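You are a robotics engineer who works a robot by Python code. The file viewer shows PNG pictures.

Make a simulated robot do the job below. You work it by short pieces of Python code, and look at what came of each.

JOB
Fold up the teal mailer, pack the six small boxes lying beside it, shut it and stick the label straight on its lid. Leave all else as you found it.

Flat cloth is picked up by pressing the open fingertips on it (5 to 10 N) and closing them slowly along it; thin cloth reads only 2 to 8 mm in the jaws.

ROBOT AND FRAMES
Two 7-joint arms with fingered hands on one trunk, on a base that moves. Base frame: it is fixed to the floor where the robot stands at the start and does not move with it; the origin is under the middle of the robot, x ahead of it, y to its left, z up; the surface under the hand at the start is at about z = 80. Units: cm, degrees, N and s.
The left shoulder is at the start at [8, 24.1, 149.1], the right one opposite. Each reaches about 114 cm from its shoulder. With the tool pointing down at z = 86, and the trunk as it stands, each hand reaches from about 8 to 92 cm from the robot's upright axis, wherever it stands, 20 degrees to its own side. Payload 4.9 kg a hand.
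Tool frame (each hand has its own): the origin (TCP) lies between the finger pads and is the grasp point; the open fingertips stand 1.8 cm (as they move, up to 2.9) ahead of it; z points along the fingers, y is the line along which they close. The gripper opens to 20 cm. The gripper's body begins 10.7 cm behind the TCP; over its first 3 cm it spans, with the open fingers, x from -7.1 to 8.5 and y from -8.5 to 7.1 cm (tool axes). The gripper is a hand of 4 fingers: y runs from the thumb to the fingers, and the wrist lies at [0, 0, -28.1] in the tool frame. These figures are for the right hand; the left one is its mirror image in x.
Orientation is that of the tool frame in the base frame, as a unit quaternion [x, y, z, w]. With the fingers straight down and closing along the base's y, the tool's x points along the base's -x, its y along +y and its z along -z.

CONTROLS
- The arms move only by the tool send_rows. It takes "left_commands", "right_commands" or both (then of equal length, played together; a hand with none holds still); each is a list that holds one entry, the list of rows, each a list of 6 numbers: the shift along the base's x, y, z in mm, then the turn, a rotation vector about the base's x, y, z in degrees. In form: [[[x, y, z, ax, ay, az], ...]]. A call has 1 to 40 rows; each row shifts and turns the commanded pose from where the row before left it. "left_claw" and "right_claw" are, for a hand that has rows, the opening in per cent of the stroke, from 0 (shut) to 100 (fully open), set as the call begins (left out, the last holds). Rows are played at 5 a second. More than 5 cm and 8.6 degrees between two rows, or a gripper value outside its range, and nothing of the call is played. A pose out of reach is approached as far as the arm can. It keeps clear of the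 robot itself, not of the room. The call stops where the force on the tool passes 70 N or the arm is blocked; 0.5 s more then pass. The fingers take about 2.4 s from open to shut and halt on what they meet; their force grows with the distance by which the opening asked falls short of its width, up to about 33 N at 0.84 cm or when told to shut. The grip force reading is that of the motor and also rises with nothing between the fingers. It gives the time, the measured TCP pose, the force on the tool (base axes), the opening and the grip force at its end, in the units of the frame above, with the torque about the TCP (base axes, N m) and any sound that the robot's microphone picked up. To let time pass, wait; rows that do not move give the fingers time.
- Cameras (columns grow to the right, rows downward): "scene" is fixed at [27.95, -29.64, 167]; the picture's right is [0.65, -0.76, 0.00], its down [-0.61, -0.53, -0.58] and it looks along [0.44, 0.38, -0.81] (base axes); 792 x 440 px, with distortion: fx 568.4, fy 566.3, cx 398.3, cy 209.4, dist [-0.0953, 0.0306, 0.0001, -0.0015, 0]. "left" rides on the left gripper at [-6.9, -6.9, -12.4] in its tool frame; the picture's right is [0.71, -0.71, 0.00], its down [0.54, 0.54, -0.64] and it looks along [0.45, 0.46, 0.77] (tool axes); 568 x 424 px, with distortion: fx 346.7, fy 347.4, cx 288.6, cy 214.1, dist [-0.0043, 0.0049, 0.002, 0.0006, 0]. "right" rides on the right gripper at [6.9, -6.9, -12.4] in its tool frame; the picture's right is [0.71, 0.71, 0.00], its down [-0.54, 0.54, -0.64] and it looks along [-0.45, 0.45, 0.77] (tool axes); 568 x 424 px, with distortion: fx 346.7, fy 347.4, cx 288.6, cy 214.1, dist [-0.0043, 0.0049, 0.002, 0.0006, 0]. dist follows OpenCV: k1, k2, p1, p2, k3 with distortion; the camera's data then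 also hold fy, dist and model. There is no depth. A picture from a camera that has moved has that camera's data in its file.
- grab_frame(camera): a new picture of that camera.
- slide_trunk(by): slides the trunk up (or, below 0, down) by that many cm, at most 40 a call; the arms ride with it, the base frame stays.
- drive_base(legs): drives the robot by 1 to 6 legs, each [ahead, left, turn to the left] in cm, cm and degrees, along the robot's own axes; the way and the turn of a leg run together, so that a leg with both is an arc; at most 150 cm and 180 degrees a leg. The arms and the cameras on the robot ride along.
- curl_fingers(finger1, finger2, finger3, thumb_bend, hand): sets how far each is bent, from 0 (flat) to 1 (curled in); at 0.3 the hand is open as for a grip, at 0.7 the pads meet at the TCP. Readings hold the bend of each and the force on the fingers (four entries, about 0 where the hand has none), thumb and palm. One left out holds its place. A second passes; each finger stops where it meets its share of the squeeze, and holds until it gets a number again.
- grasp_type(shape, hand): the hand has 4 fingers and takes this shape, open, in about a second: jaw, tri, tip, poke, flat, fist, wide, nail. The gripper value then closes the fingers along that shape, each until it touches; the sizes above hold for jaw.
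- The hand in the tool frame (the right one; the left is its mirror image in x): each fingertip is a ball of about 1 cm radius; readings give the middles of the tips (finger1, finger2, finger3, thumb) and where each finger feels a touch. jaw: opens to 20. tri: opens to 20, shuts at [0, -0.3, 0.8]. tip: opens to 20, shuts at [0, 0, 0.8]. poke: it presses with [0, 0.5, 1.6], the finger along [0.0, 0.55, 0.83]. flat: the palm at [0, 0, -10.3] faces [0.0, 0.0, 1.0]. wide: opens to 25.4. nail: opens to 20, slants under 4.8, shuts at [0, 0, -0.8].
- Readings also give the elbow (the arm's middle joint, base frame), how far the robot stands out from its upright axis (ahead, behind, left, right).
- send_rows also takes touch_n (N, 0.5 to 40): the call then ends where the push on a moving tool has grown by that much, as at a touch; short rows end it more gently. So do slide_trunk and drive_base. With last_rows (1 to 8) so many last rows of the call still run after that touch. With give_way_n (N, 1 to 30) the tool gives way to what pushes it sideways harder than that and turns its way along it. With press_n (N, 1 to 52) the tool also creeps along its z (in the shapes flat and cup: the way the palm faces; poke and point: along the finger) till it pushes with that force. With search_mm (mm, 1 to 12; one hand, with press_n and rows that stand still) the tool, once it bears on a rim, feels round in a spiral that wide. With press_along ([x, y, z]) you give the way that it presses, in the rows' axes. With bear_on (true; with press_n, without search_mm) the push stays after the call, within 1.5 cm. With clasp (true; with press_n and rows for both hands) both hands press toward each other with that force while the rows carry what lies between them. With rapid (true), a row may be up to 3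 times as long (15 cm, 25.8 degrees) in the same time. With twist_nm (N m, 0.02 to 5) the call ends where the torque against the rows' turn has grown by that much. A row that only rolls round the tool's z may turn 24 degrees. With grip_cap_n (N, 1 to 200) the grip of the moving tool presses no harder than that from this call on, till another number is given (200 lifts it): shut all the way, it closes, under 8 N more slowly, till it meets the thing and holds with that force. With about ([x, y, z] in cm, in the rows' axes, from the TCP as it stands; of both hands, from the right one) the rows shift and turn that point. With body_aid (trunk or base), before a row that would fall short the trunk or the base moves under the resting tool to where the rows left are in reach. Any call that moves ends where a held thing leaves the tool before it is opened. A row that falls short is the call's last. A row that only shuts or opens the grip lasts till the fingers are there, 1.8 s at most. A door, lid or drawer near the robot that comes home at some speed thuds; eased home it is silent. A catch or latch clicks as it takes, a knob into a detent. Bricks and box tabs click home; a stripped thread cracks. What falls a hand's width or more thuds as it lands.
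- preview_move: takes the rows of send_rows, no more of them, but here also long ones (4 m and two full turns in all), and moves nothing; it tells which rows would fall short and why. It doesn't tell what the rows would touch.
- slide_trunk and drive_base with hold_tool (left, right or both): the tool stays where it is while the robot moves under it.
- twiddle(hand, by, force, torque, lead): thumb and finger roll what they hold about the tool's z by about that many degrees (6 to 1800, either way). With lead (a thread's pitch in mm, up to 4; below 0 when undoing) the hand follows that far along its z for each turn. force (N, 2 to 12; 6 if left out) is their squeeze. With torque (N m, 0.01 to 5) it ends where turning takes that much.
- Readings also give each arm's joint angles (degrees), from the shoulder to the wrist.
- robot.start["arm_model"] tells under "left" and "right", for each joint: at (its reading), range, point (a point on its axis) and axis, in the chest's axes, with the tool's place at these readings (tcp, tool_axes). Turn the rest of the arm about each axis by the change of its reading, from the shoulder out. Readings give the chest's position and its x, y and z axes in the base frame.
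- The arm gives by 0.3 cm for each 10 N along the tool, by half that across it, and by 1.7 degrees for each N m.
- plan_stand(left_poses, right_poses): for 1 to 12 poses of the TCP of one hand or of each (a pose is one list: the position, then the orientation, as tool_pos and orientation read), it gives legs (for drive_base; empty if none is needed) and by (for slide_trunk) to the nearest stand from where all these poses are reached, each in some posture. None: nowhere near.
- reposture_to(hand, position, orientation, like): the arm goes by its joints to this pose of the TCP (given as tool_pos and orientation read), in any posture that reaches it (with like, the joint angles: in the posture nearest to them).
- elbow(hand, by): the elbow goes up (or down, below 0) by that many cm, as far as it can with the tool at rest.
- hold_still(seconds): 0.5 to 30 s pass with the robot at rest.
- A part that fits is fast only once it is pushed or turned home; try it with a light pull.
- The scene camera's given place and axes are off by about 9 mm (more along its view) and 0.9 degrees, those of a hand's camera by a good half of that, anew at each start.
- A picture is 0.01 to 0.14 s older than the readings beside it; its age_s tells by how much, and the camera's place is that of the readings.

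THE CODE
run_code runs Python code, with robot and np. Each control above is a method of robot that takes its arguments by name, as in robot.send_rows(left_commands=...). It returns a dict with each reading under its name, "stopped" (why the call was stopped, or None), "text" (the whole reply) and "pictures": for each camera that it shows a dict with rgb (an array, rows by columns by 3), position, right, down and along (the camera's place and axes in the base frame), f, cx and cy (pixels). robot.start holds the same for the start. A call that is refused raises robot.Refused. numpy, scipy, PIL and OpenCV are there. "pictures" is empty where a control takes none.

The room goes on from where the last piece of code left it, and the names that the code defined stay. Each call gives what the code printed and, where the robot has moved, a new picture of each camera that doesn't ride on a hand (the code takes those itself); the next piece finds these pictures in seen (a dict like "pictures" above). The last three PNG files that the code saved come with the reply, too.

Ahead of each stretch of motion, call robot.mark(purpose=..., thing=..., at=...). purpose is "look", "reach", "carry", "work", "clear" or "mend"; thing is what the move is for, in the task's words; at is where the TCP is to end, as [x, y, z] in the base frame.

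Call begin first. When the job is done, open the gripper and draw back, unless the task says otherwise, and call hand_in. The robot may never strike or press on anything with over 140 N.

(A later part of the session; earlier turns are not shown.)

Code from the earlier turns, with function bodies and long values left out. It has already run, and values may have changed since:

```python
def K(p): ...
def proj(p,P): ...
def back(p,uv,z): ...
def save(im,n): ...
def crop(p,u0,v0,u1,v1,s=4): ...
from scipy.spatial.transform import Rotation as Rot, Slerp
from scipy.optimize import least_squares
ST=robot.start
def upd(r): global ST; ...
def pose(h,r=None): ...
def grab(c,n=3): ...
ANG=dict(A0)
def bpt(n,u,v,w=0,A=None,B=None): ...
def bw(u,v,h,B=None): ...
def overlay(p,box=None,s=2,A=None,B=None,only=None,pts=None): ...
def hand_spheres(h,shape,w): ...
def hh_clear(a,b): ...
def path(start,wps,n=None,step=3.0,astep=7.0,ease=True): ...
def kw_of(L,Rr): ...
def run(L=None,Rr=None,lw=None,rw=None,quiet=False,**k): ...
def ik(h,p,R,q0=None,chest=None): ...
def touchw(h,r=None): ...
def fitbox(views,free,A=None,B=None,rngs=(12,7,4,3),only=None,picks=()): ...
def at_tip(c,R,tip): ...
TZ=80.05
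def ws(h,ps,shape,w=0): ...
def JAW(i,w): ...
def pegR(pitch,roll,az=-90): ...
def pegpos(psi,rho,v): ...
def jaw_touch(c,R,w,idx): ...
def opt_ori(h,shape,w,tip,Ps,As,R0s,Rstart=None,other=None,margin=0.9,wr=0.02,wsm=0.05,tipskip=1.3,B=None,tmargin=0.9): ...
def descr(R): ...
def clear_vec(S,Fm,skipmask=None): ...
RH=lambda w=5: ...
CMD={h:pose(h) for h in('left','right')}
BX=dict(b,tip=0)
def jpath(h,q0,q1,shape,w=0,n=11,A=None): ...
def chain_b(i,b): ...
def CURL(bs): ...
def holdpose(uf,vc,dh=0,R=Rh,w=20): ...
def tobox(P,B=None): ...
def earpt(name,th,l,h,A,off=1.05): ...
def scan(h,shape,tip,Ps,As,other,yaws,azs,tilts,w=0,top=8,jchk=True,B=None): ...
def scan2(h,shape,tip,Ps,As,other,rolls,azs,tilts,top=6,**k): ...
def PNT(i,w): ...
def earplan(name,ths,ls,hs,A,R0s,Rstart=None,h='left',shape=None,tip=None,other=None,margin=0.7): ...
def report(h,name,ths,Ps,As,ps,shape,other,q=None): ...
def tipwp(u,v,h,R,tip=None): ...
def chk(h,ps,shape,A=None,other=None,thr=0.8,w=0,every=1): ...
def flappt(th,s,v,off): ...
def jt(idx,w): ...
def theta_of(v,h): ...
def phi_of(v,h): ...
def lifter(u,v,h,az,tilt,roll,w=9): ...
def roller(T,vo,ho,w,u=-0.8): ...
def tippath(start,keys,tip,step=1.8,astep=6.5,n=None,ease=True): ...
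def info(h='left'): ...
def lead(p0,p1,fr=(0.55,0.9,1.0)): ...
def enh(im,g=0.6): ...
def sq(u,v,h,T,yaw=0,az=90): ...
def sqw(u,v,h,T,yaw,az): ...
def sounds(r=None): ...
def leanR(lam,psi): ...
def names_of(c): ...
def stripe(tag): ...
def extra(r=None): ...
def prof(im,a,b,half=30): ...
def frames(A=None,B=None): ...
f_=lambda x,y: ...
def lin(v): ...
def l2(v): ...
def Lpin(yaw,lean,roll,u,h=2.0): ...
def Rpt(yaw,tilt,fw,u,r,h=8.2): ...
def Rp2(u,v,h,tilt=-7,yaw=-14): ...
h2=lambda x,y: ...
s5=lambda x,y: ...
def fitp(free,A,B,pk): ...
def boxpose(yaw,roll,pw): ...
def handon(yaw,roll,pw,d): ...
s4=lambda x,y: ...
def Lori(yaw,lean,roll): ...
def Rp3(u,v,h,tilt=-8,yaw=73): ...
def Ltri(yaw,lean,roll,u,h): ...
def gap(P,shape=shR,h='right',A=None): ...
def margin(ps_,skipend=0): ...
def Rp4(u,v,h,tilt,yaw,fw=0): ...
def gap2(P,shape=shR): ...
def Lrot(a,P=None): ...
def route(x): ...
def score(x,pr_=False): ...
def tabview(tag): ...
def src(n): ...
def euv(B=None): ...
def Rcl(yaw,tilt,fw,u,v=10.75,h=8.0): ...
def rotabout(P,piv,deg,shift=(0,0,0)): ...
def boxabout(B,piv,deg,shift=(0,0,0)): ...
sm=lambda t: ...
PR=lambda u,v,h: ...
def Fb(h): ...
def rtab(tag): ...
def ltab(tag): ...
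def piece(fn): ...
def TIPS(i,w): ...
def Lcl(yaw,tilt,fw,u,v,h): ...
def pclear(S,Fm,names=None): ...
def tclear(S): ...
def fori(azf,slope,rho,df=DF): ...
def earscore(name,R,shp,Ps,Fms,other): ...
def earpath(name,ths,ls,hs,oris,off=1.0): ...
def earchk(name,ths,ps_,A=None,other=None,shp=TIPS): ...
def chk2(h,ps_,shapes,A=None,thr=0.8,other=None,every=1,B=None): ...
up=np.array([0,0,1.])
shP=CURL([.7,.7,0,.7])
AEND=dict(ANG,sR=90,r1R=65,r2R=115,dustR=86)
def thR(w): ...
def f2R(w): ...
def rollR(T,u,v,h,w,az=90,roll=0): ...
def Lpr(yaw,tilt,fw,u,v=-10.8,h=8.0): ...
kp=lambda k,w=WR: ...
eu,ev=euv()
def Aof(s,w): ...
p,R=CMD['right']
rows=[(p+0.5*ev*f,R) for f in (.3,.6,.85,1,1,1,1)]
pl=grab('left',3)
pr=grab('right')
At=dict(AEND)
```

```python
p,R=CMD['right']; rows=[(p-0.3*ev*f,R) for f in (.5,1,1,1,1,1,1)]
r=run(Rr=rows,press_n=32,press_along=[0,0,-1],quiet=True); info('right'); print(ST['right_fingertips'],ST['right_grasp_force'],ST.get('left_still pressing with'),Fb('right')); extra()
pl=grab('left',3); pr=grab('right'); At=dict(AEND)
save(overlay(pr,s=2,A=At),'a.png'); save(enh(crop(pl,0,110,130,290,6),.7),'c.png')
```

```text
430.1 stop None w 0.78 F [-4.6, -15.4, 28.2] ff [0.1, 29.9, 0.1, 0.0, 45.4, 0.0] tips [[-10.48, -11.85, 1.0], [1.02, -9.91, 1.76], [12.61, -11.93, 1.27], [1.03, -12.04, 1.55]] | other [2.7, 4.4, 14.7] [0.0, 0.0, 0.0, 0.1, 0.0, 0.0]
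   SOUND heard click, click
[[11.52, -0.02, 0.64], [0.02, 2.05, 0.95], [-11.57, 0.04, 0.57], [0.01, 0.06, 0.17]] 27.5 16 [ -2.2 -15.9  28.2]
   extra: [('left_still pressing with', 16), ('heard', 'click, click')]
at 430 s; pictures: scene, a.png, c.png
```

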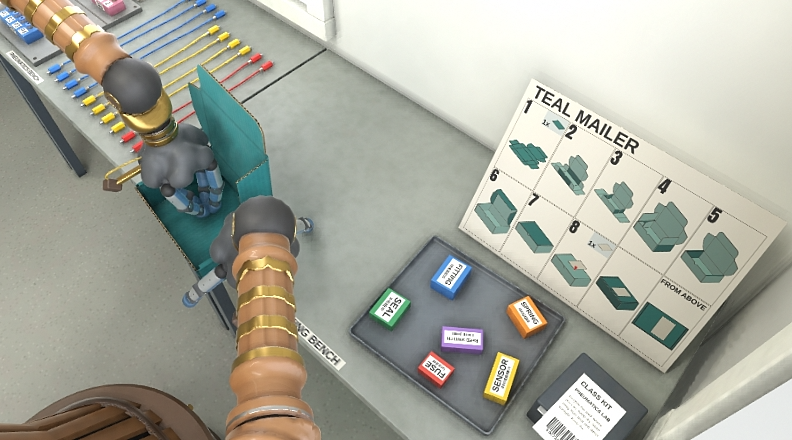

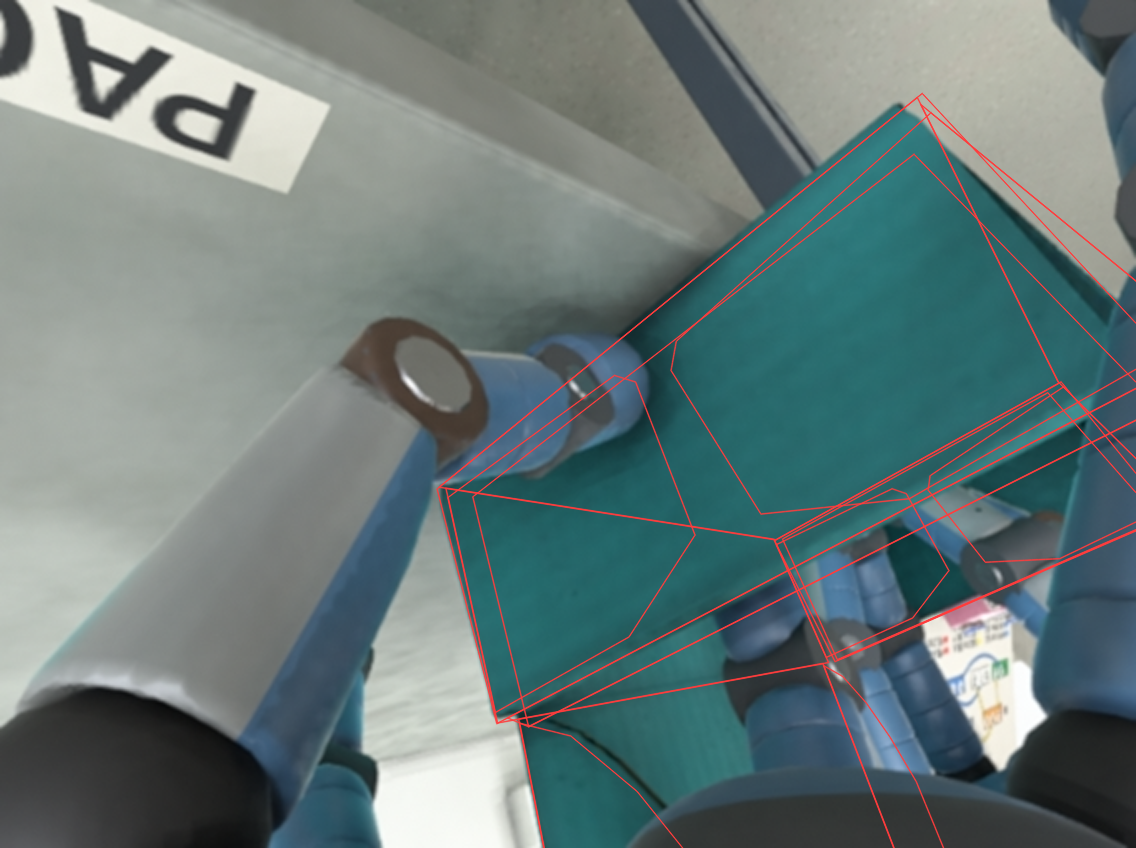

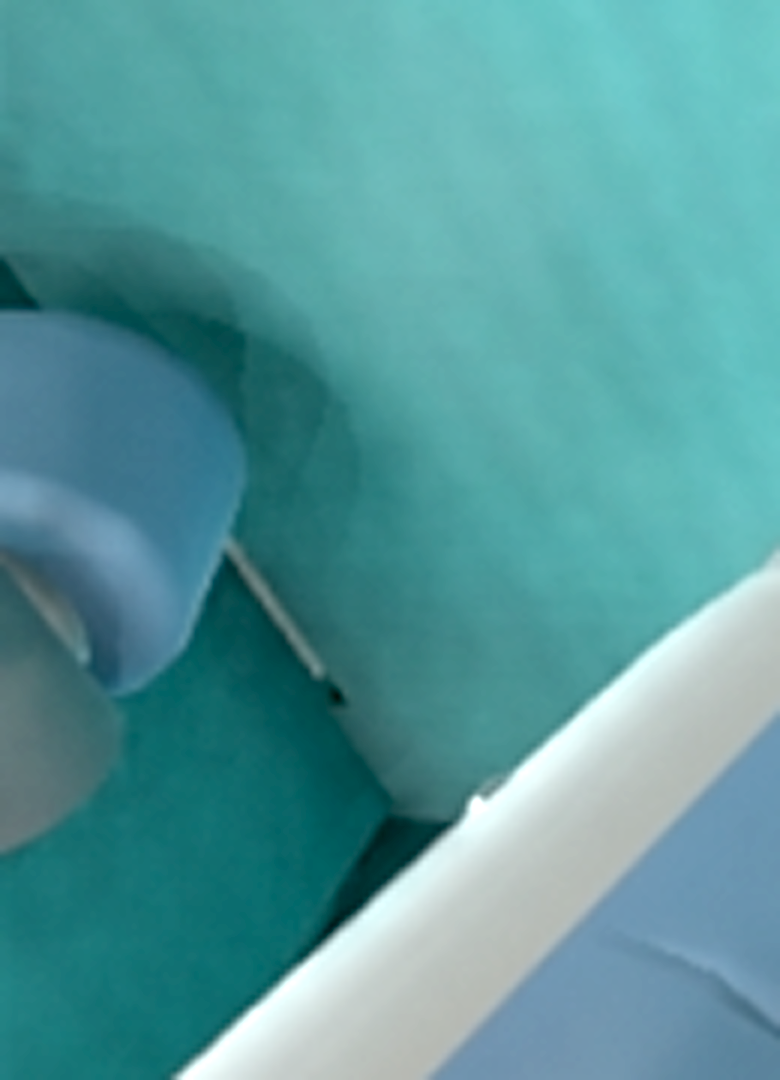

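```python
ANG.update(sR=90,r1R=88,r2R=92,dustR=87,eFR=90,eBR=90,front=87,back=86)
g=robot.grab_frame(camera='scene'); print([k for k in g if k!='pictures'][:40]); print(g['text'][:600])
ps=grab('scene',8); pl=grab('left'); pr=grab('right')
A4,B4=fitbox([ps,pl,pr],['x','y','yaw','front','back','lid'],ANG,dict(BX,y=BX['y']+.5),rngs=(10,6,4,3),only=['base','front','back','lid','sL','sR','tuck','dustL'])
save(overlay(ps,(100,30,400,360),s=3,A=A4,B=B4),'a.png'); save(crop(ps,340,225,580,440,6),'b.png')
```

```text
['stopped', 'text', 'taken']
taken
{'x': (51.06, 0.03), 'y': (34.78, 0.03), 'yaw': (-8.25, 0.15), 'front': (87.0, 100.0), 'back': (84.93, 0.94), 'lid': (0.14, 1.22)} [47, 3, 14] med 0.22
at 430 s; pictures: a.png, b.png
```

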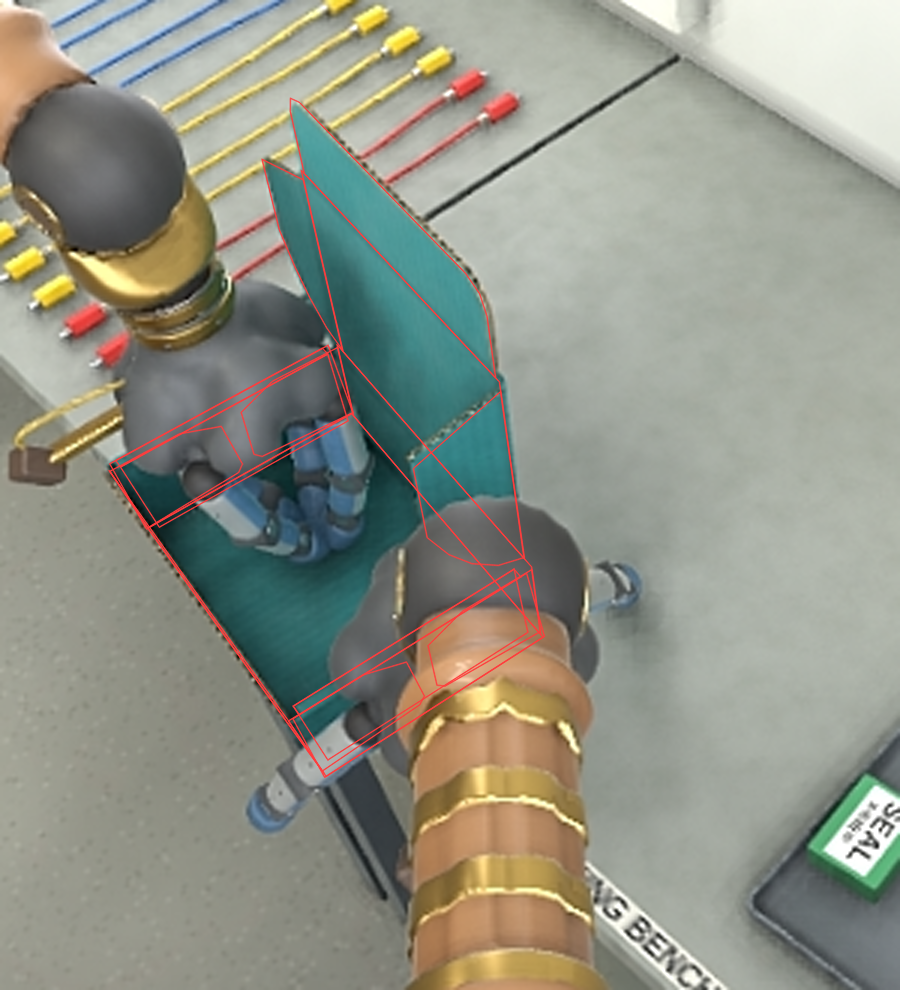

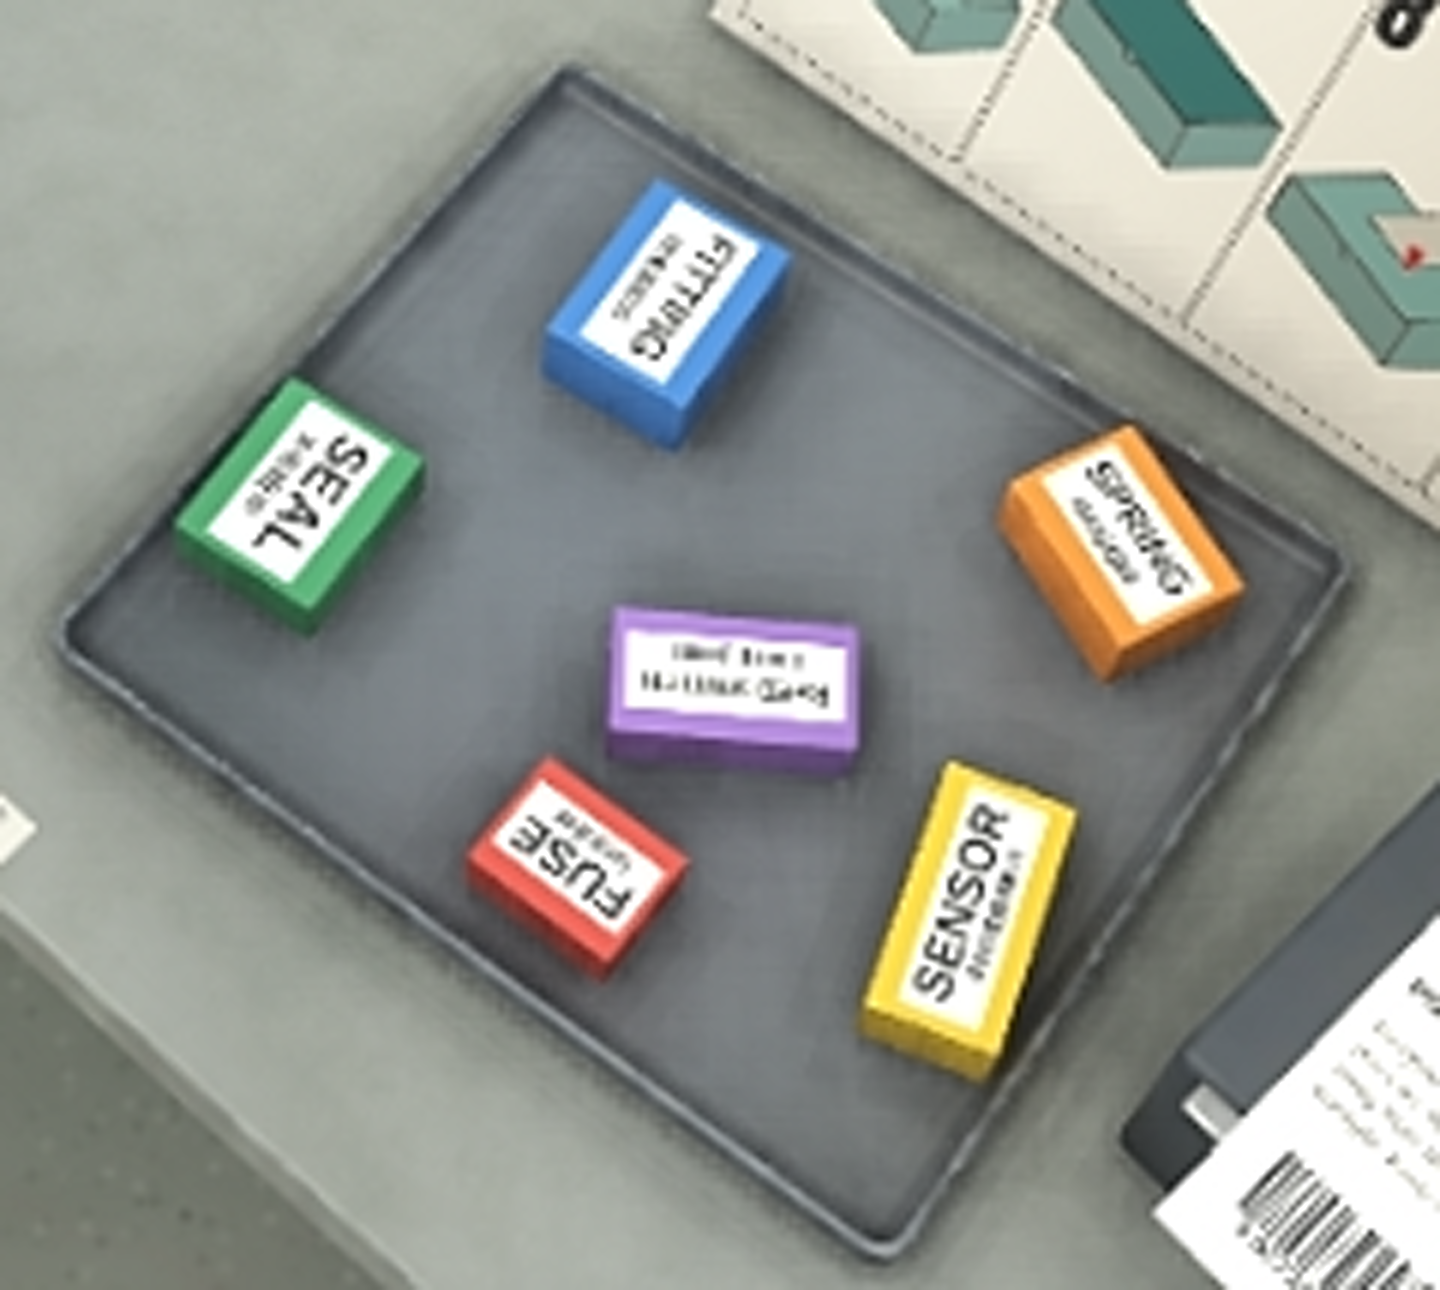

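```python
BX.update(x=B4['x'],y=B4['y'],yaw=B4['yaw']); ANG.update(back=85,lid=0); eu,ev=euv()
PS0=ps
c6=lambda x,y:np.array([340+(x+.5)/6-.5,225+(y+.5)/6-.5])
PK={'SEAL':([(292,378),(427,462),(312,605),(175,518)],{2:(308,637),3:(180,550)}),
'FITTING':([(660,178),(793,256),(682,405),(545,325)],{2:(672,452),3:(542,372)}),
'SPRING':([(1130,424),(1247,582),(1122,652),(1005,488)],{2:(1106,684),3:(997,522)}),
'REED':([(616,604),(860,625),(857,750),(608,728)],{2:(848,778),3:(605,755)}),
'FUSE':([(548,756),(691,860),(610,958),(467,855)],{2:(603,985),3:(468,880)}),
'SENSOR':([(951,759),(1079,805),(1000,1050),(863,1003)],{2:(984,1085),3:(857,1036)})}
Z0=TZ+0.3
def cub(v,z0=None):
    x_,y_,a,L_,W_,H_=v[:6]; z0=Z0 if z0 is None else z0; a=np.radians(a); e1=np.array([np.cos(a),np.sin(a),0]); e2=np.array([-np.sin(a),np.cos(a),0])
    T_=np.array([np.array([x_,y_,z0+H_])+s1*L_/2*e1+s2*W_/2*e2 for s1,s2 in((1,1),(1,-1),(-1,-1),(-1,1))]); Bm=T_.copy(); Bm[:,2]=z0; return T_,Bm
SB={}
for nme,(top,bot) in PK.items():
    Q=np.array([back(ps,c6(*t),Z0+3) for t in top]).reshape(4,3); c_=Q.mean(0); d_=Q[0]-Q[3]
    v0=[c_[0],c_[1],np.degrees(np.arctan2(d_[1],d_[0])),np.linalg.norm(d_),np.linalg.norm(Q[0]-Q[1]),3]
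    def f(v):
        T_,Bm=cub(v); return np.r_[(proj(ps,T_)-np.array([c6(*t) for t in top])).ravel(),np.concatenate([proj(ps,Bm[k])[0]-c6(*t) for k,t in bot.items()])]
    s=least_squares(f,v0); v=s.x.copy()
    if v[4]>v[3]: v[3],v[4]=v[4],v[3]; v[2]+=90
    v[2]=(v[2]+90)%180-90; SB[nme]=v; print(nme,v.round(2),np.abs(s.fun).max().round(2))
TRAY=np.array([back(ps,c6(*t),TZ+1.6) for t in((565,68),(1348,560),(885,1255),(60,635))]).reshape(4,3); print(TRAY.round(1))
```

```text
SEAL [59.49 -1.53  5.8   5.3   4.45  1.99] 0.39
FITTING [70.67 -5.35  6.09  5.88  4.42  2.74] 0.3
SPRING [ 73.2  -19.19  69.49   5.45   4.16   2.08] 0.53
REED [ 63.05 -13.67 -54.18   6.49   3.55   1.86] 0.23
FUSE [ 56.47 -13.72 -87.29   4.46   3.39   1.9 ] 0.36
SENSOR [ 61.9  -22.12  18.81   6.95   3.43   2.55] 0.84
[[ 75.3   2.1  81.6]
 [ 77.  -24.1  81.6]
 [ 53.7 -25.6  81.6]
 [ 52.3   0.6  81.6]]
at 430 s; pictures: none, as the robot has not moved
```

```python
ps=grab('scene',16); PS0=ps
save(enh(crop(ps,344,275,424,345,14),.6),'a.png'); save(enh(crop(ps,495,280,575,350,14),.6),'b.png'); save(enh(crop(ps,460,370,540,440,14),.6),'c.png')
for w in (2,3.4,4.4,5,6,7,8):
    print(w,[np.round(p,1).tolist() for p in JAW(0,w)],[np.round(p,1).tolist() for p in JAW(3,w)][1:3])
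```

```text
2 [[5.2, -11.3], [5.6, -4.3], [3.9, -0.8], [2.0, 0.8]] [[5.8, -4.3], [3.4, -1.2]]
3.4 [[5.2, -11.3], [6.2, -4.4], [4.6, -0.9], [2.7, 0.8]] [[6.4, -4.4], [4.1, -1.3]]
4.4 [[5.2, -11.3], [6.6, -4.4], [5.0, -0.9], [3.2, 0.8]] [[6.8, -4.5], [4.5, -1.3]]
5 [[5.2, -11.3], [6.8, -4.5], [5.3, -0.9], [3.5, 0.8]] [[7.0, -4.5], [4.8, -1.3]]
6 [[5.2, -11.3], [7.2, -4.6], [5.8, -0.9], [4.0, 0.8]] [[7.4, -4.6], [5.2, -1.4]]
7 [[5.2, -11.3], [7.5, -4.7], [6.2, -1.0], [4.5, 0.8]] [[7.7, -4.8], [5.6, -1.4]]
8 [[5.2, -11.3], [7.8, -4.8], [6.6, -1.1], [5.0, 0.8]] [[8.0, -4.9], [6.0, -1.5]]
at 430 s; pictures: a.png, b.png, c.png
```

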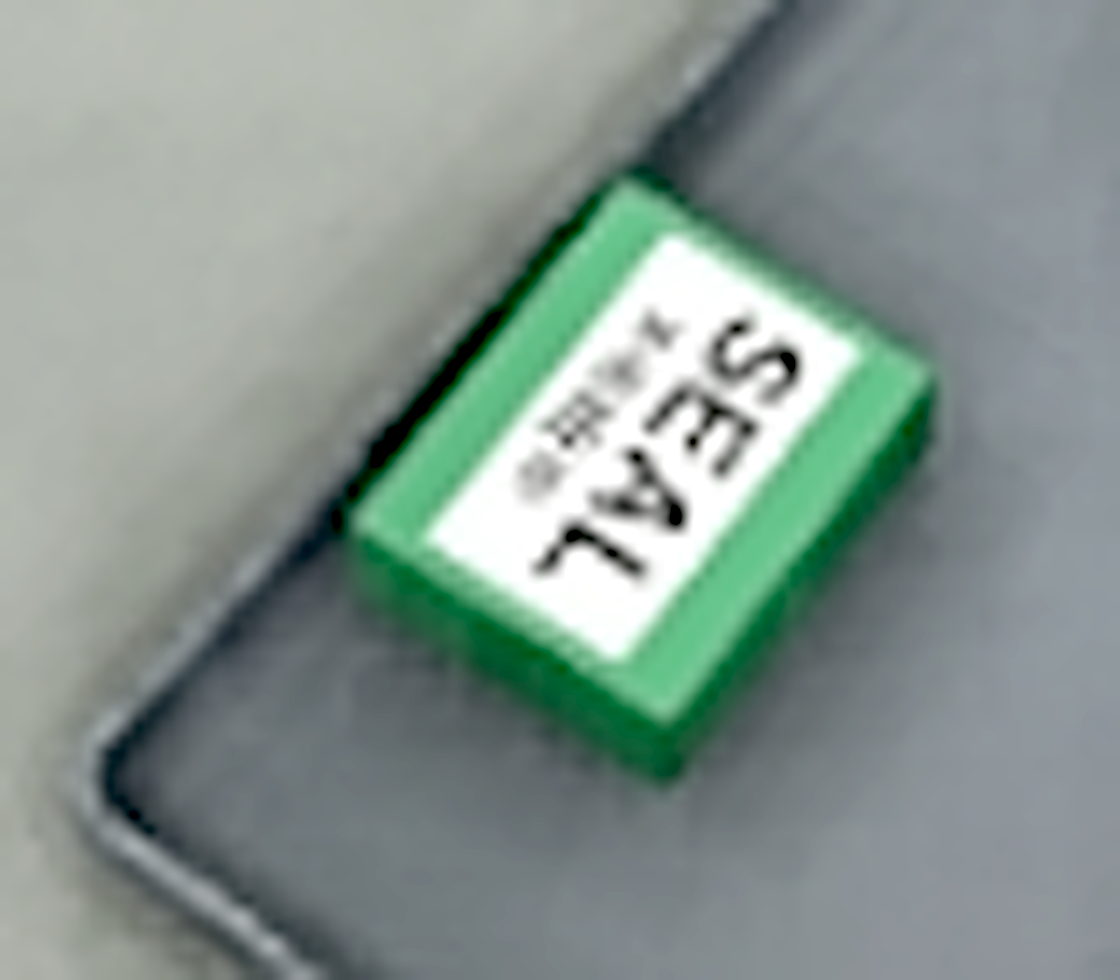

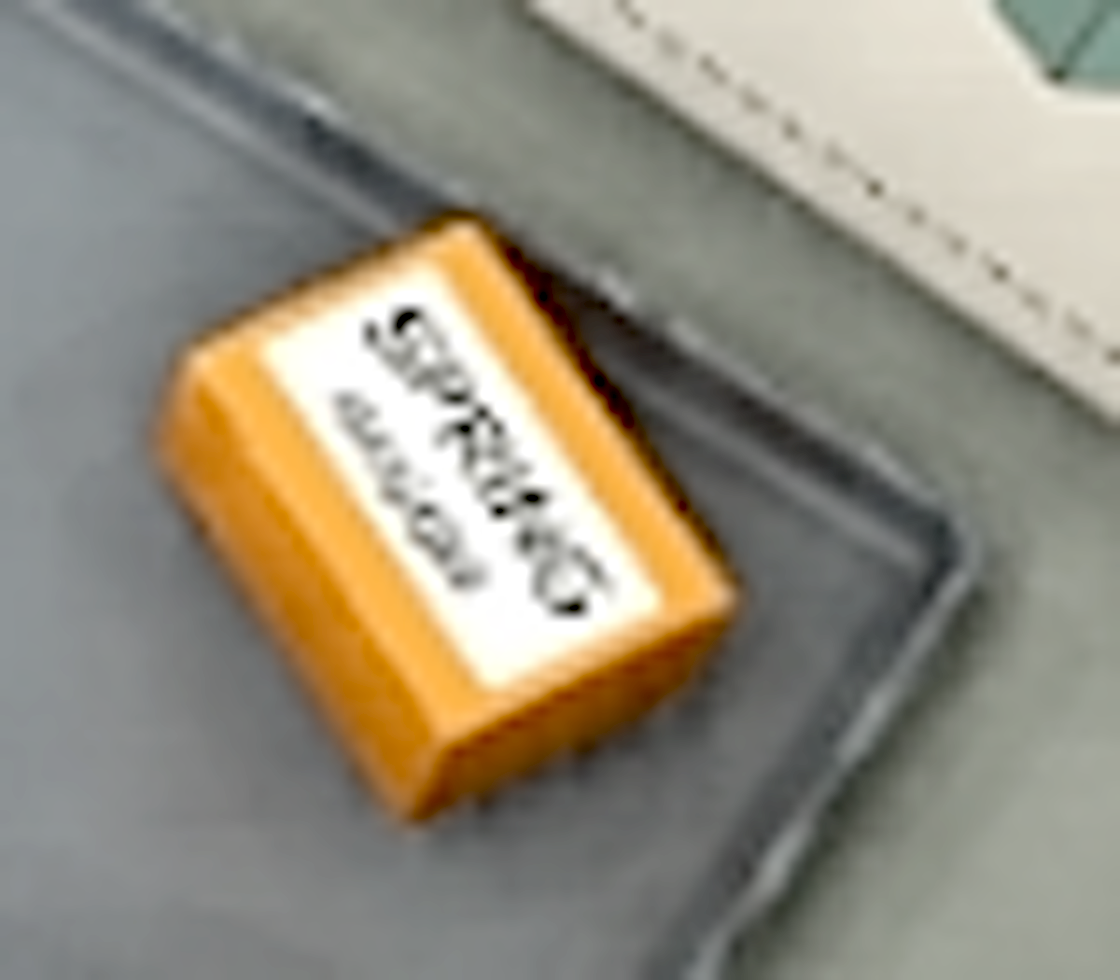

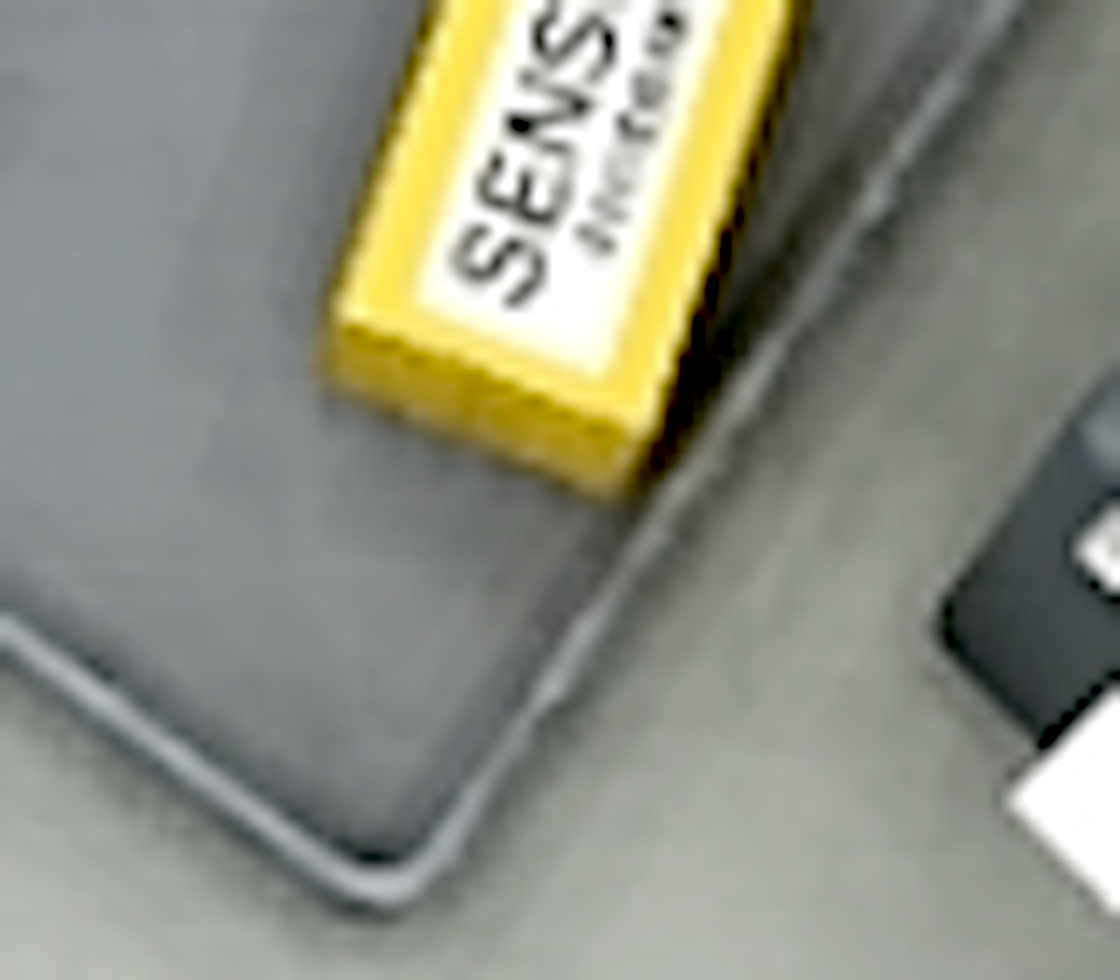

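```python
p,R=pose('right'); CMD['right']=(p,R)
rows=[(p+(1.25*up-0.75*ev-0.1*eu)*f,R) for f in (.4,.8,1,1)]
robot.mark(purpose='carry',thing='teal mailer',at=[60.0,12.5,82.5])
r=run(Rr=rows,grip_cap_n=18,quiet=True); info('right'); print(Fb('right'),Fb('left'),ST['right_wrist_torque'],tobox(pose('right')[0]),tobox(CMD['right'][0]))
```

```text
431.2 stop None w 0.68 F [2.9, 3.0, 1.6] ff [0.1, 20.1, 0.0, 0.0, 16.8, 0.0] tips [[-10.8, -12.02, 1.17], [0.71, -10.14, 1.88], [12.28, -12.22, 1.36], [0.7, -12.35, 1.53]] | other [-0.4, 0.6, 13.9] [0.1, 0.0, 0.0, 0.1, 0.0, 0.1]
[2.4 3.4 1.6] [-0.5  0.5 13.9] [-0.04, 0.01, -0.04] [  0.71 -12.4    1.8 ] [  0.7  -13.19   2.92]
at 431 s; pictures: scene
```

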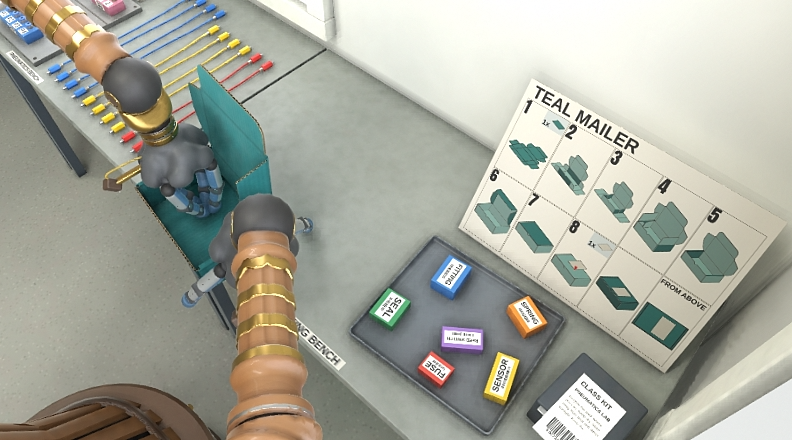

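```python
CMD['left']=pose('left'); CMD['right']=pose('right')
BOLD=dict(BX); piv=np.array([BX['x'],BX['y'],80.]); shf=np.array([59-BX['x'],24-BX['y'],0]); dyaw=-BX['yaw']
n=14; tt=sm(np.arange(1,n+1)/n)
def dragrows(P,lift,keep):
    rows=[(P[0]+up*lift*f,P[1]) for f in (.6,1)]
    for k,t in enumerate(tt):
        z=lift if k<n-2 else lift+(keep-lift)*(k-n+3)/2
        Q=rotabout(P,piv,dyaw*t,shf*t); rows.append((Q[0]+up*z,Q[1]))
    return rows
Ld=dragrows(CMD['left'],0.55,0.3); Rd=dragrows(CMD['right'],0.7,0.05)
r=robot.preview_move(**kw_of(Ld,Rd)); print(r['text'][:120])
if 'every row is in reach' in r['text']:
    robot.mark(purpose='carry',thing='teal mailer',at=Rd[-1][0].round(1).tolist())
    r=run(Ld,Rd,quiet=True)
    if not r['stopped']: BX.update(boxabout(BOLD,piv,dyaw,shf)); eu,ev=euv()
    info('right'); info('left')
ps=grab('scene'); pl=grab('left'); pr=grab('right')
save(overlay(pr,s=2),'a.png'); save(overlay(pl,s=2),'b.png'); save(overlay(ps,(140,10,440,340),s=3),'c.png')
```

```text
every row is in reach
left fingertips at the last pose, as now bent (base frame): [[59.1, 27.1, 81.2], [60.3, 26.8, 81.1
434.9 stop None w 0.67 F [0.1, 1.4, -1.3] ff [0.0, 17.9, 0.0, 0.0, 17.2, 0.0] tips [[-10.77, -12.06, 1.34], [0.74, -10.18, 2.05], [12.31, -12.25, 1.53], [0.73, -12.39, 1.7]] | other [-1.9, 1.2, 5.5] [0.1, 0.1, 0.1, 0.1, 0.0, 0.1]
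434.9 stop None w 0.0 F [-1.9, 1.2, 5.5] ff [0.1, 0.1, 0.1, 0.1, 0.0, 0.1] tips [[0.05, 3.11, 1.36], [1.23, 2.86, 1.25], [1.09, 4.07, 1.35], [-0.12, 4.31, 1.32]] | other [0.1, 1.4, -1.3] [0.0, 17.9, 0.0, 0.0, 17.2, 0.0]
at 435 s; pictures: scene, a.png, b.png, c.png
```

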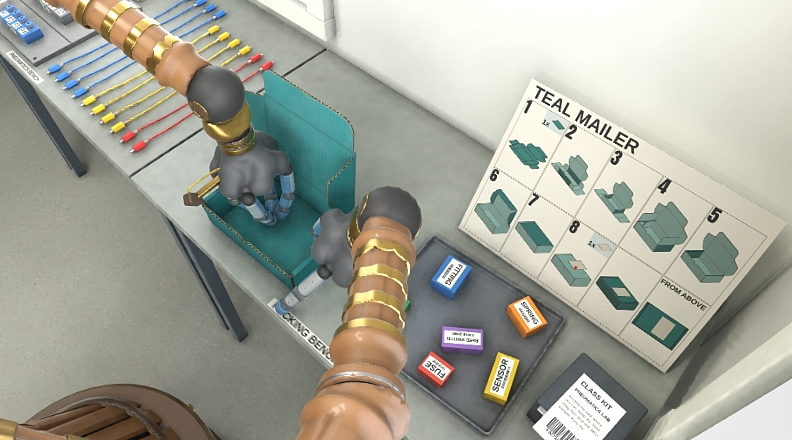

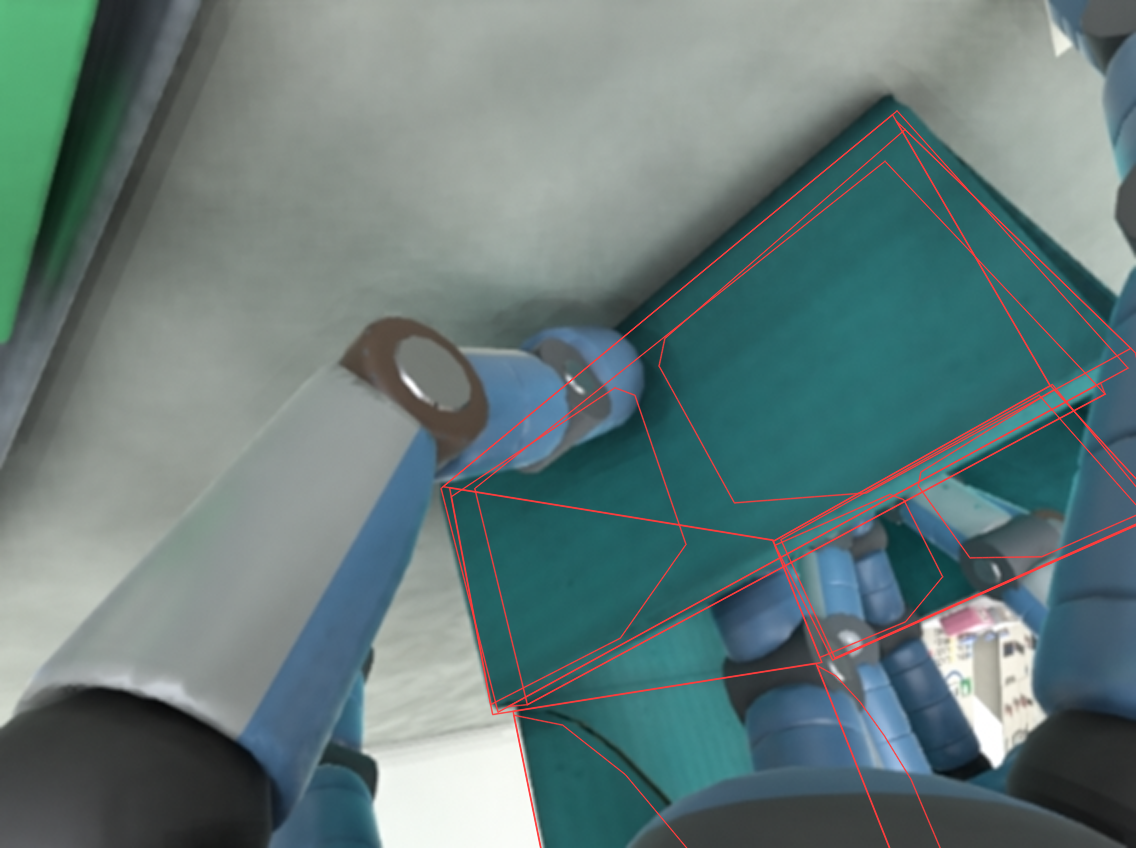

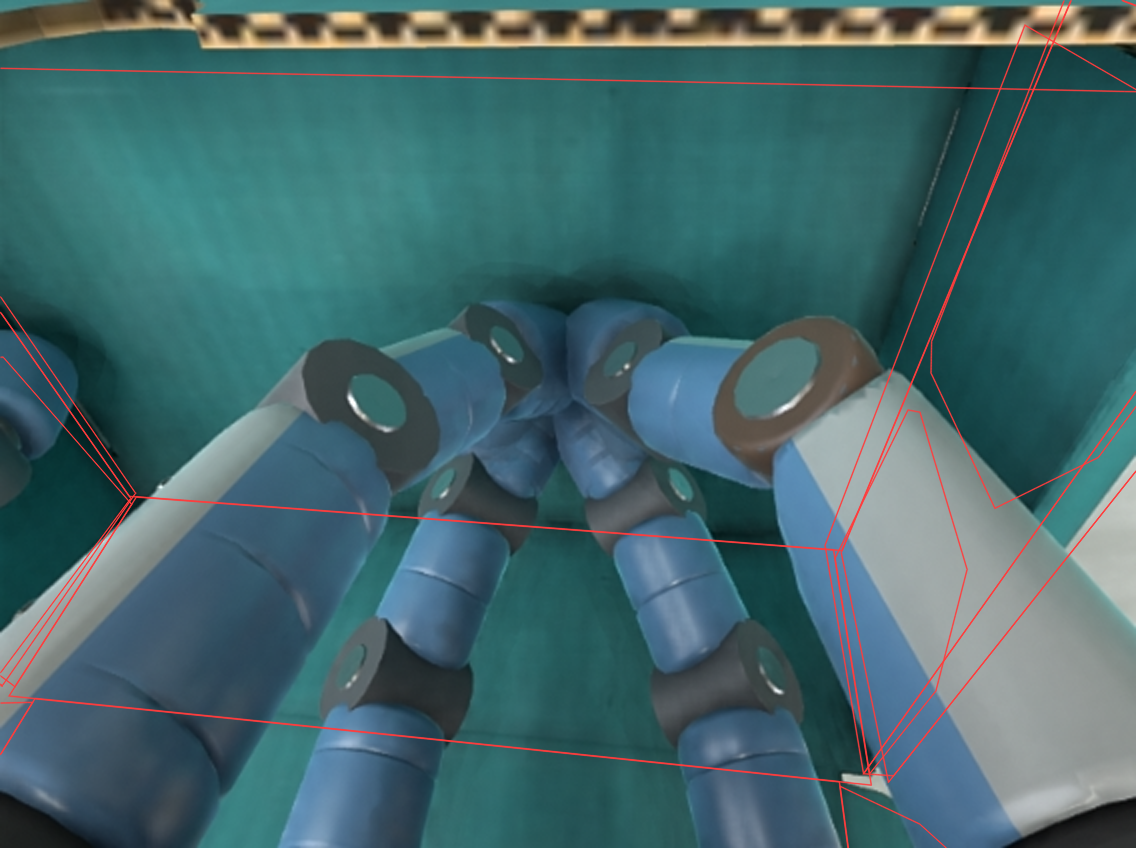

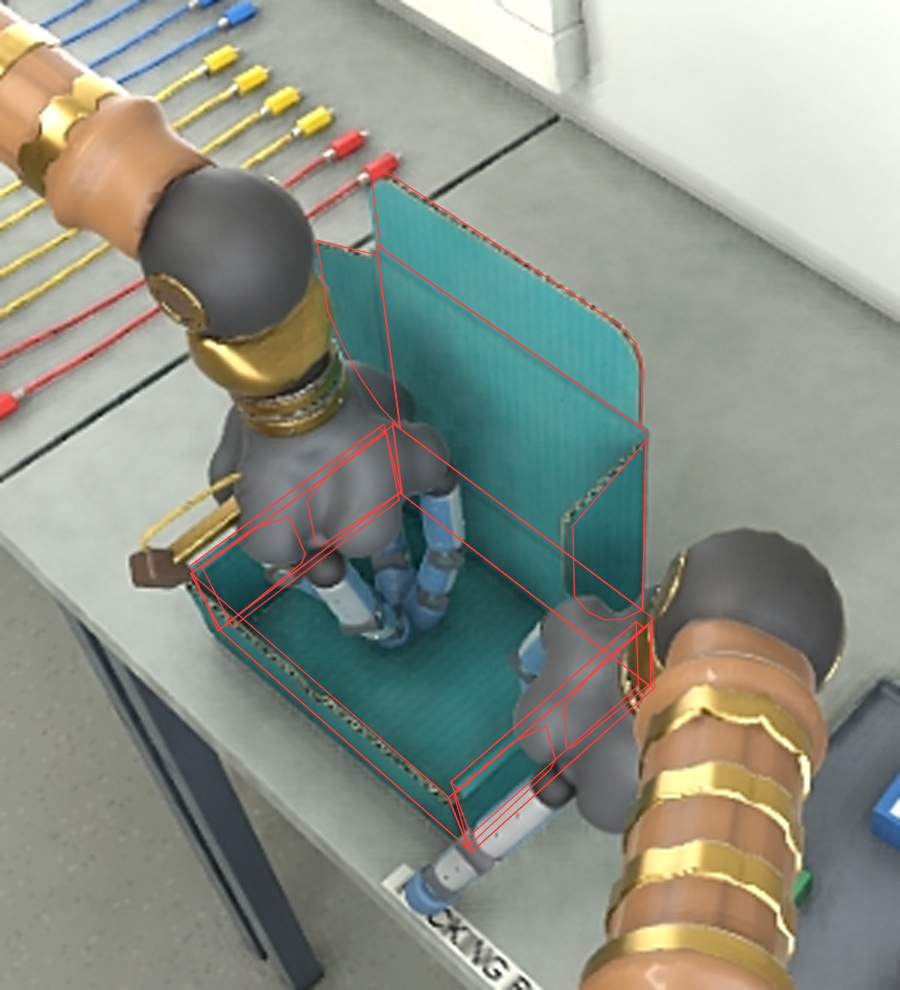

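```python
ps=grab('scene',5)
A4,B4=fitbox([ps,pr],['x','y','yaw','front','back','lid'],ANG,BX,rngs=(6,4,3),only=['base','front','back','lid','sL','sR','tuck','dustL'])
BX.update(x=B4['x'],y=B4['y'],yaw=B4['yaw']); ANG.update(back=85.5,lid=0,front=85.5,dustR=90); eu,ev=euv()
PTL=np.array([14.04,0,-0.98]); DFL=np.array([0.65,0,0.76]); DFL/=np.linalg.norm(DFL)
def flp(th,s=7.0,w=4.2,off=1.0): return bpt('dustL',13.95+s,10.5+w,-off,A=dict(ANG,dustL=th))
thD=[0,30,60,90,120,145,162]; Ps=[flp(t) for t in thD]; print(tobox(np.array(Ps)).round(1).tolist())
Fms=[frames(dict(ANG,dustL=t)) for t in thD]; SRp=ws('right',pose('right'),TIPS,.7)
def fscore(name,R,shp,Ps,Fms,other,h='left',tip=PTL):
    S0_,lab=hand_spheres(h,shp,0); ptr=np.array([l.startswith('f3') for l in lab]); X=R.apply(S0_[:,:3]-tip); m=9; why=''; pen=0
    for P,Fm in zip(Ps,Fms):
        S=S0_.copy(); S[:,:3]=X+P; D=pclear(S,Fm); pen=min(pen,D[name][ptr].min()); D[name]=np.where(ptr,9,D[name]); D['table']=tclear(S)
        D['O']=(np.linalg.norm(S[:,None,:3]-other[None,:,:3],axis=2)-other[:,3]).min(1)-S[:,3]-0.7
        for k,d in D.items():
            d=np.where(ptr,d*1.6,d)
            if d.min()<m: m=d.min(); why=k+':'+lab[d.argmin()]
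    return m,pen,why
for part,sl_ in (('first',slice(0,4)),('last',slice(3,7)),('all',slice(0,7))):
    out=[]
    for azf in (-105,-90,-75,-60,-45):
        for sl in (0,15,30,45):
            for rho in (-120,-90,-60,-30,0,30,60):
                m,pen,why=fscore('dustL',fori(azf,sl,rho,DFL),shP,Ps[sl_],Fms[sl_],SRp[0]); out.append((round(m,2),round(pen,2),azf,sl,rho,why))
    out.sort(key=lambda t:-(min(t[0],1.8)+t[1])); print(part)
    for o in out[:7]:
        R=fori(*o[2:5],DFL); q,e=ik('left',*at_tip(Ps[sl_][0],R,PTL)); print(o,descr(R),q.round(0),round(e,1))
print(descr(pose('left')[1]),ST['left_joint angles'])
```

```text
{'x': (58.81, 0.05), 'y': (23.8, 0.04), 'yaw': (0.26, 0.26), 'front': (87.0, 100.0), 'back': (84.63, 2.12), 'lid': (0.86, 2.73)} [47, 13] med 0.25
[[9.5, 14.7, 13.5], [7.2, 14.6, 13.7], [5.3, 13.5, 13.9], [4.3, 11.5, 13.9], [4.3, 9.3, 13.9], [5.2, 7.6, 13.9], [6.2, 6.8, 13.8]]
first
(np.float64(3.05), np.float64(-0.11), -105, 0, 60, 'table:wrist') yaw 88 az -68 tilt 109 [ 16.  44. -39.  11. 147. -88.  27.] 1.5
(np.float64(3.66), np.float64(-0.13), -105, 15, 30, 'tuck:f4.2') yaw 37 az -84 tilt 110 [  16.   48.  -42.   11.  143. -101.   -1.] 0.4
(np.float64(4.82), np.float64(-0.13), -105, 15, 60, 'lid:f3.2') yaw 77 az -70 tilt 97 [ 32.  39. -55.  41. 139. -71.  33.] 0.0
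(np.float64(3.73), np.float64(-0.16), -105, 30, 60, 'tuck:f4.1') yaw 69 az -70 tilt 84 [ 42.  39. -66.  61. 124. -58.  42.] 0.0
(np.float64(3.05), np.float64(-0.16), -90, 0, 60, 'table:wrist') yaw 103 az -53 tilt 109 [ 36.  28. -50.  44. 149. -68.  28.] 0.0
(np.float64(5.06), np.float64(-0.17), -105, 15, 0, 'lid:f3.2') yaw -15 az -105 tilt 116 [  18.   50.  -70.   12.  164. -115.  -27.] 2.8
(np.float64(2.68), np.float64(-0.18), -105, 30, 0, 'tuck:f2.1') yaw -15 az -105 tilt 101 [  24.   47.  -56.   31.  137. -104.  -20.] 0.0
last
(np.float64(2.0), np.float64(-0.08), -75, 30, -120, 'lid:f3.2') yaw -124 az -123 tilt 49 [ 56.  51. -98.  87. 100. -82. -95.] 0.0
(np.float64(2.0), np.float64(-0.08), -75, 45, -120, 'lid:f3.2') yaw -119 az -136 tilt 40 [  49.   59. -100.   90.   99.  -83.  -78.] 0.0
(np.float64(1.92), np.float64(-0.09), -75, 15, -120, 'r1L:f4.2') yaw -129 az -116 tilt 59 [  33.   82. -147.   79.    3.   53.   25.] 0.0
(np.float64(2.0), np.float64(-0.11), -75, 0, -60, 'lid:f3.2') yaw -88 az -111 tilt 109 [  42.   28.  -63.   50.  130. -110.  -85.] 0.0
(np.float64(2.02), np.float64(-0.12), -75, 0, -90, 'lid:f3.2') yaw -115 az -115 tilt 90 [  47.   31.  -72.   57.  116. -104. -111.] 0.0
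(np.float64(2.02), np.float64(-0.12), -75, 15, -90, 'lid:f3.2') yaw -106 az -116 tilt 79 [ 56.  34. -82.  72. 112. -96. -92.] 0.0
(np.float64(1.99), np.float64(-0.13), -75, 15, -60, 'lid:f3.2') yaw -77 az -109 tilt 97 [ 54.  28. -73.  68. 122. -99. -68.] 0.0
all
(np.float64(1.69), np.float64(-0.27), -90, 45, -30, 'lid:f3.1') yaw -40 az -109 tilt 82 [ 41.  43. -70.  65. 123. -90. -27.] 0.0
(np.float64(1.62), np.float64(-0.27), -90, 30, -30, 'lid:f3.1') yaw -45 az -109 tilt 96 [  36.   41.  -63.   50.  131. -101.  -39.] 0.0
(np.float64(1.63), np.float64(-0.31), -90, 45, -120, 'lid:f3.1') yaw -134 az -151 tilt 40 [  38.   62.  -93.   68.  100.  -96. -102.] 0.0
(np.float64(1.62), np.float64(-0.32), -90, 45, -60, 'lid:f3.1') yaw -76 az -126 tilt 72 [  38.   49.  -75.   61.  118. -101.  -53.] 0.0
(np.float64(1.53), np.float64(-0.26), -90, 15, -30, 'lid:f3.1') yaw -51 az -110 tilt 110 [  25.   49.  -83.   23.  164. -115.  -60.] 0.2
(np.float64(2.02), np.float64(-0.54), -75, 0, -90, 'lid:f3.2') yaw -115 az -115 tilt 90 [  34.   38.  -64.   38.  119. -109. -119.] 0.0
(np.float64(2.0), np.float64(-0.54), -75, 0, -60, 'lid:f3.2') yaw -88 az -111 tilt 109 [  29.   44.  -83.   26.  156. -115. -100.] 0.0
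yaw -46 az -57 tilt 7 [18.8, 66.2, -114.9, 84.1, 63.4, -58.2, 31.4]
at 435 s; pictures: none, as the robot has not moved
```

```python
CMD['left']=pose('left'); CMD['right']=pose('right')
thD=[0,20,40,60,80,100,120,135,150,162]
oD=[(-98+20*t/162,40,-45-15*t/162) for t in thD]
pD=[at_tip(flp(t),fori(*o,DFL),PTL) for t,o in zip(thD,oD)]
W3=at_tip(bw(10.5,22,15),pD[0][1],PTL); p,R=CMD['left']
sl=Slerp([0,1],Rot.concatenate([R,W3[1]]))
Lo=path(CMD['left'],[(p+up*8-0.5*eu,R),(bw(-2.0,8.5,15),sl(0.25)),(bw(-1.5,16,21),sl(0.65)),W3],step=3.2,astep=7.8)
print(len(Lo),tobox(W3[0])); chk2('left',Lo,JAW,thr=1.2,other=SRp)
Ain=tippath(W3,[at_tip(bw(11.0,17,14),pD[0][1],PTL),at_tip(bw(10.6,14.9,13.6),pD[0][1],PTL)],PTL,step=1.5,ease=False); chk2('left',Ain,shP,thr=0.9)
for t,s in zip(thD,pD):
    S,lab=ws('left',s,shP,0); ptr=np.array([l.startswith('f3') for l in lab]); D=pclear(S,frames(dict(ANG,dustL=t))); pen=D['dustL'][ptr].min(); D['dustL']=np.where(ptr,9,D['dustL'])
    print(t,'%.2f'%pen,{k+':'+lab[d.argmin()]:round(float(d.min()),1) for k,d in D.items() if d.min()<1.3},hh_clear((S,lab),SRp)[0])
arcD=tippath(Ain[-1],pD,PTL,step=1.1,astep=5)
r=robot.preview_move(**kw_of(Lo+Ain+arcD[::2],None)); print(len(Lo+Ain+arcD[::2]),r['text'][:200])
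```

```text
16 [ 2.76 24.38 26.51]
0 -0.30 {} 24.23
20 -0.29 {} 23.89
40 -0.26 {} 23.16
60 -0.23 {} 22.1
80 -0.19 {} 20.78
100 -0.14 {} 19.34
120 -0.09 {} 17.95
135 -0.06 {} 17.06
150 -0.04 {} 16.38
162 -0.03 {'lid:f3.2': 1.2} 16.05
29 every row is in reach
left fingertips at the last pose, as now bent (base frame): [[54.1, 30.6, 103.7], [55.2, 29.8, 103.9], [55.1, 30.4, 102.7], [54.0, 31.0, 102.5]]
at 435 s; pictures: scene
```

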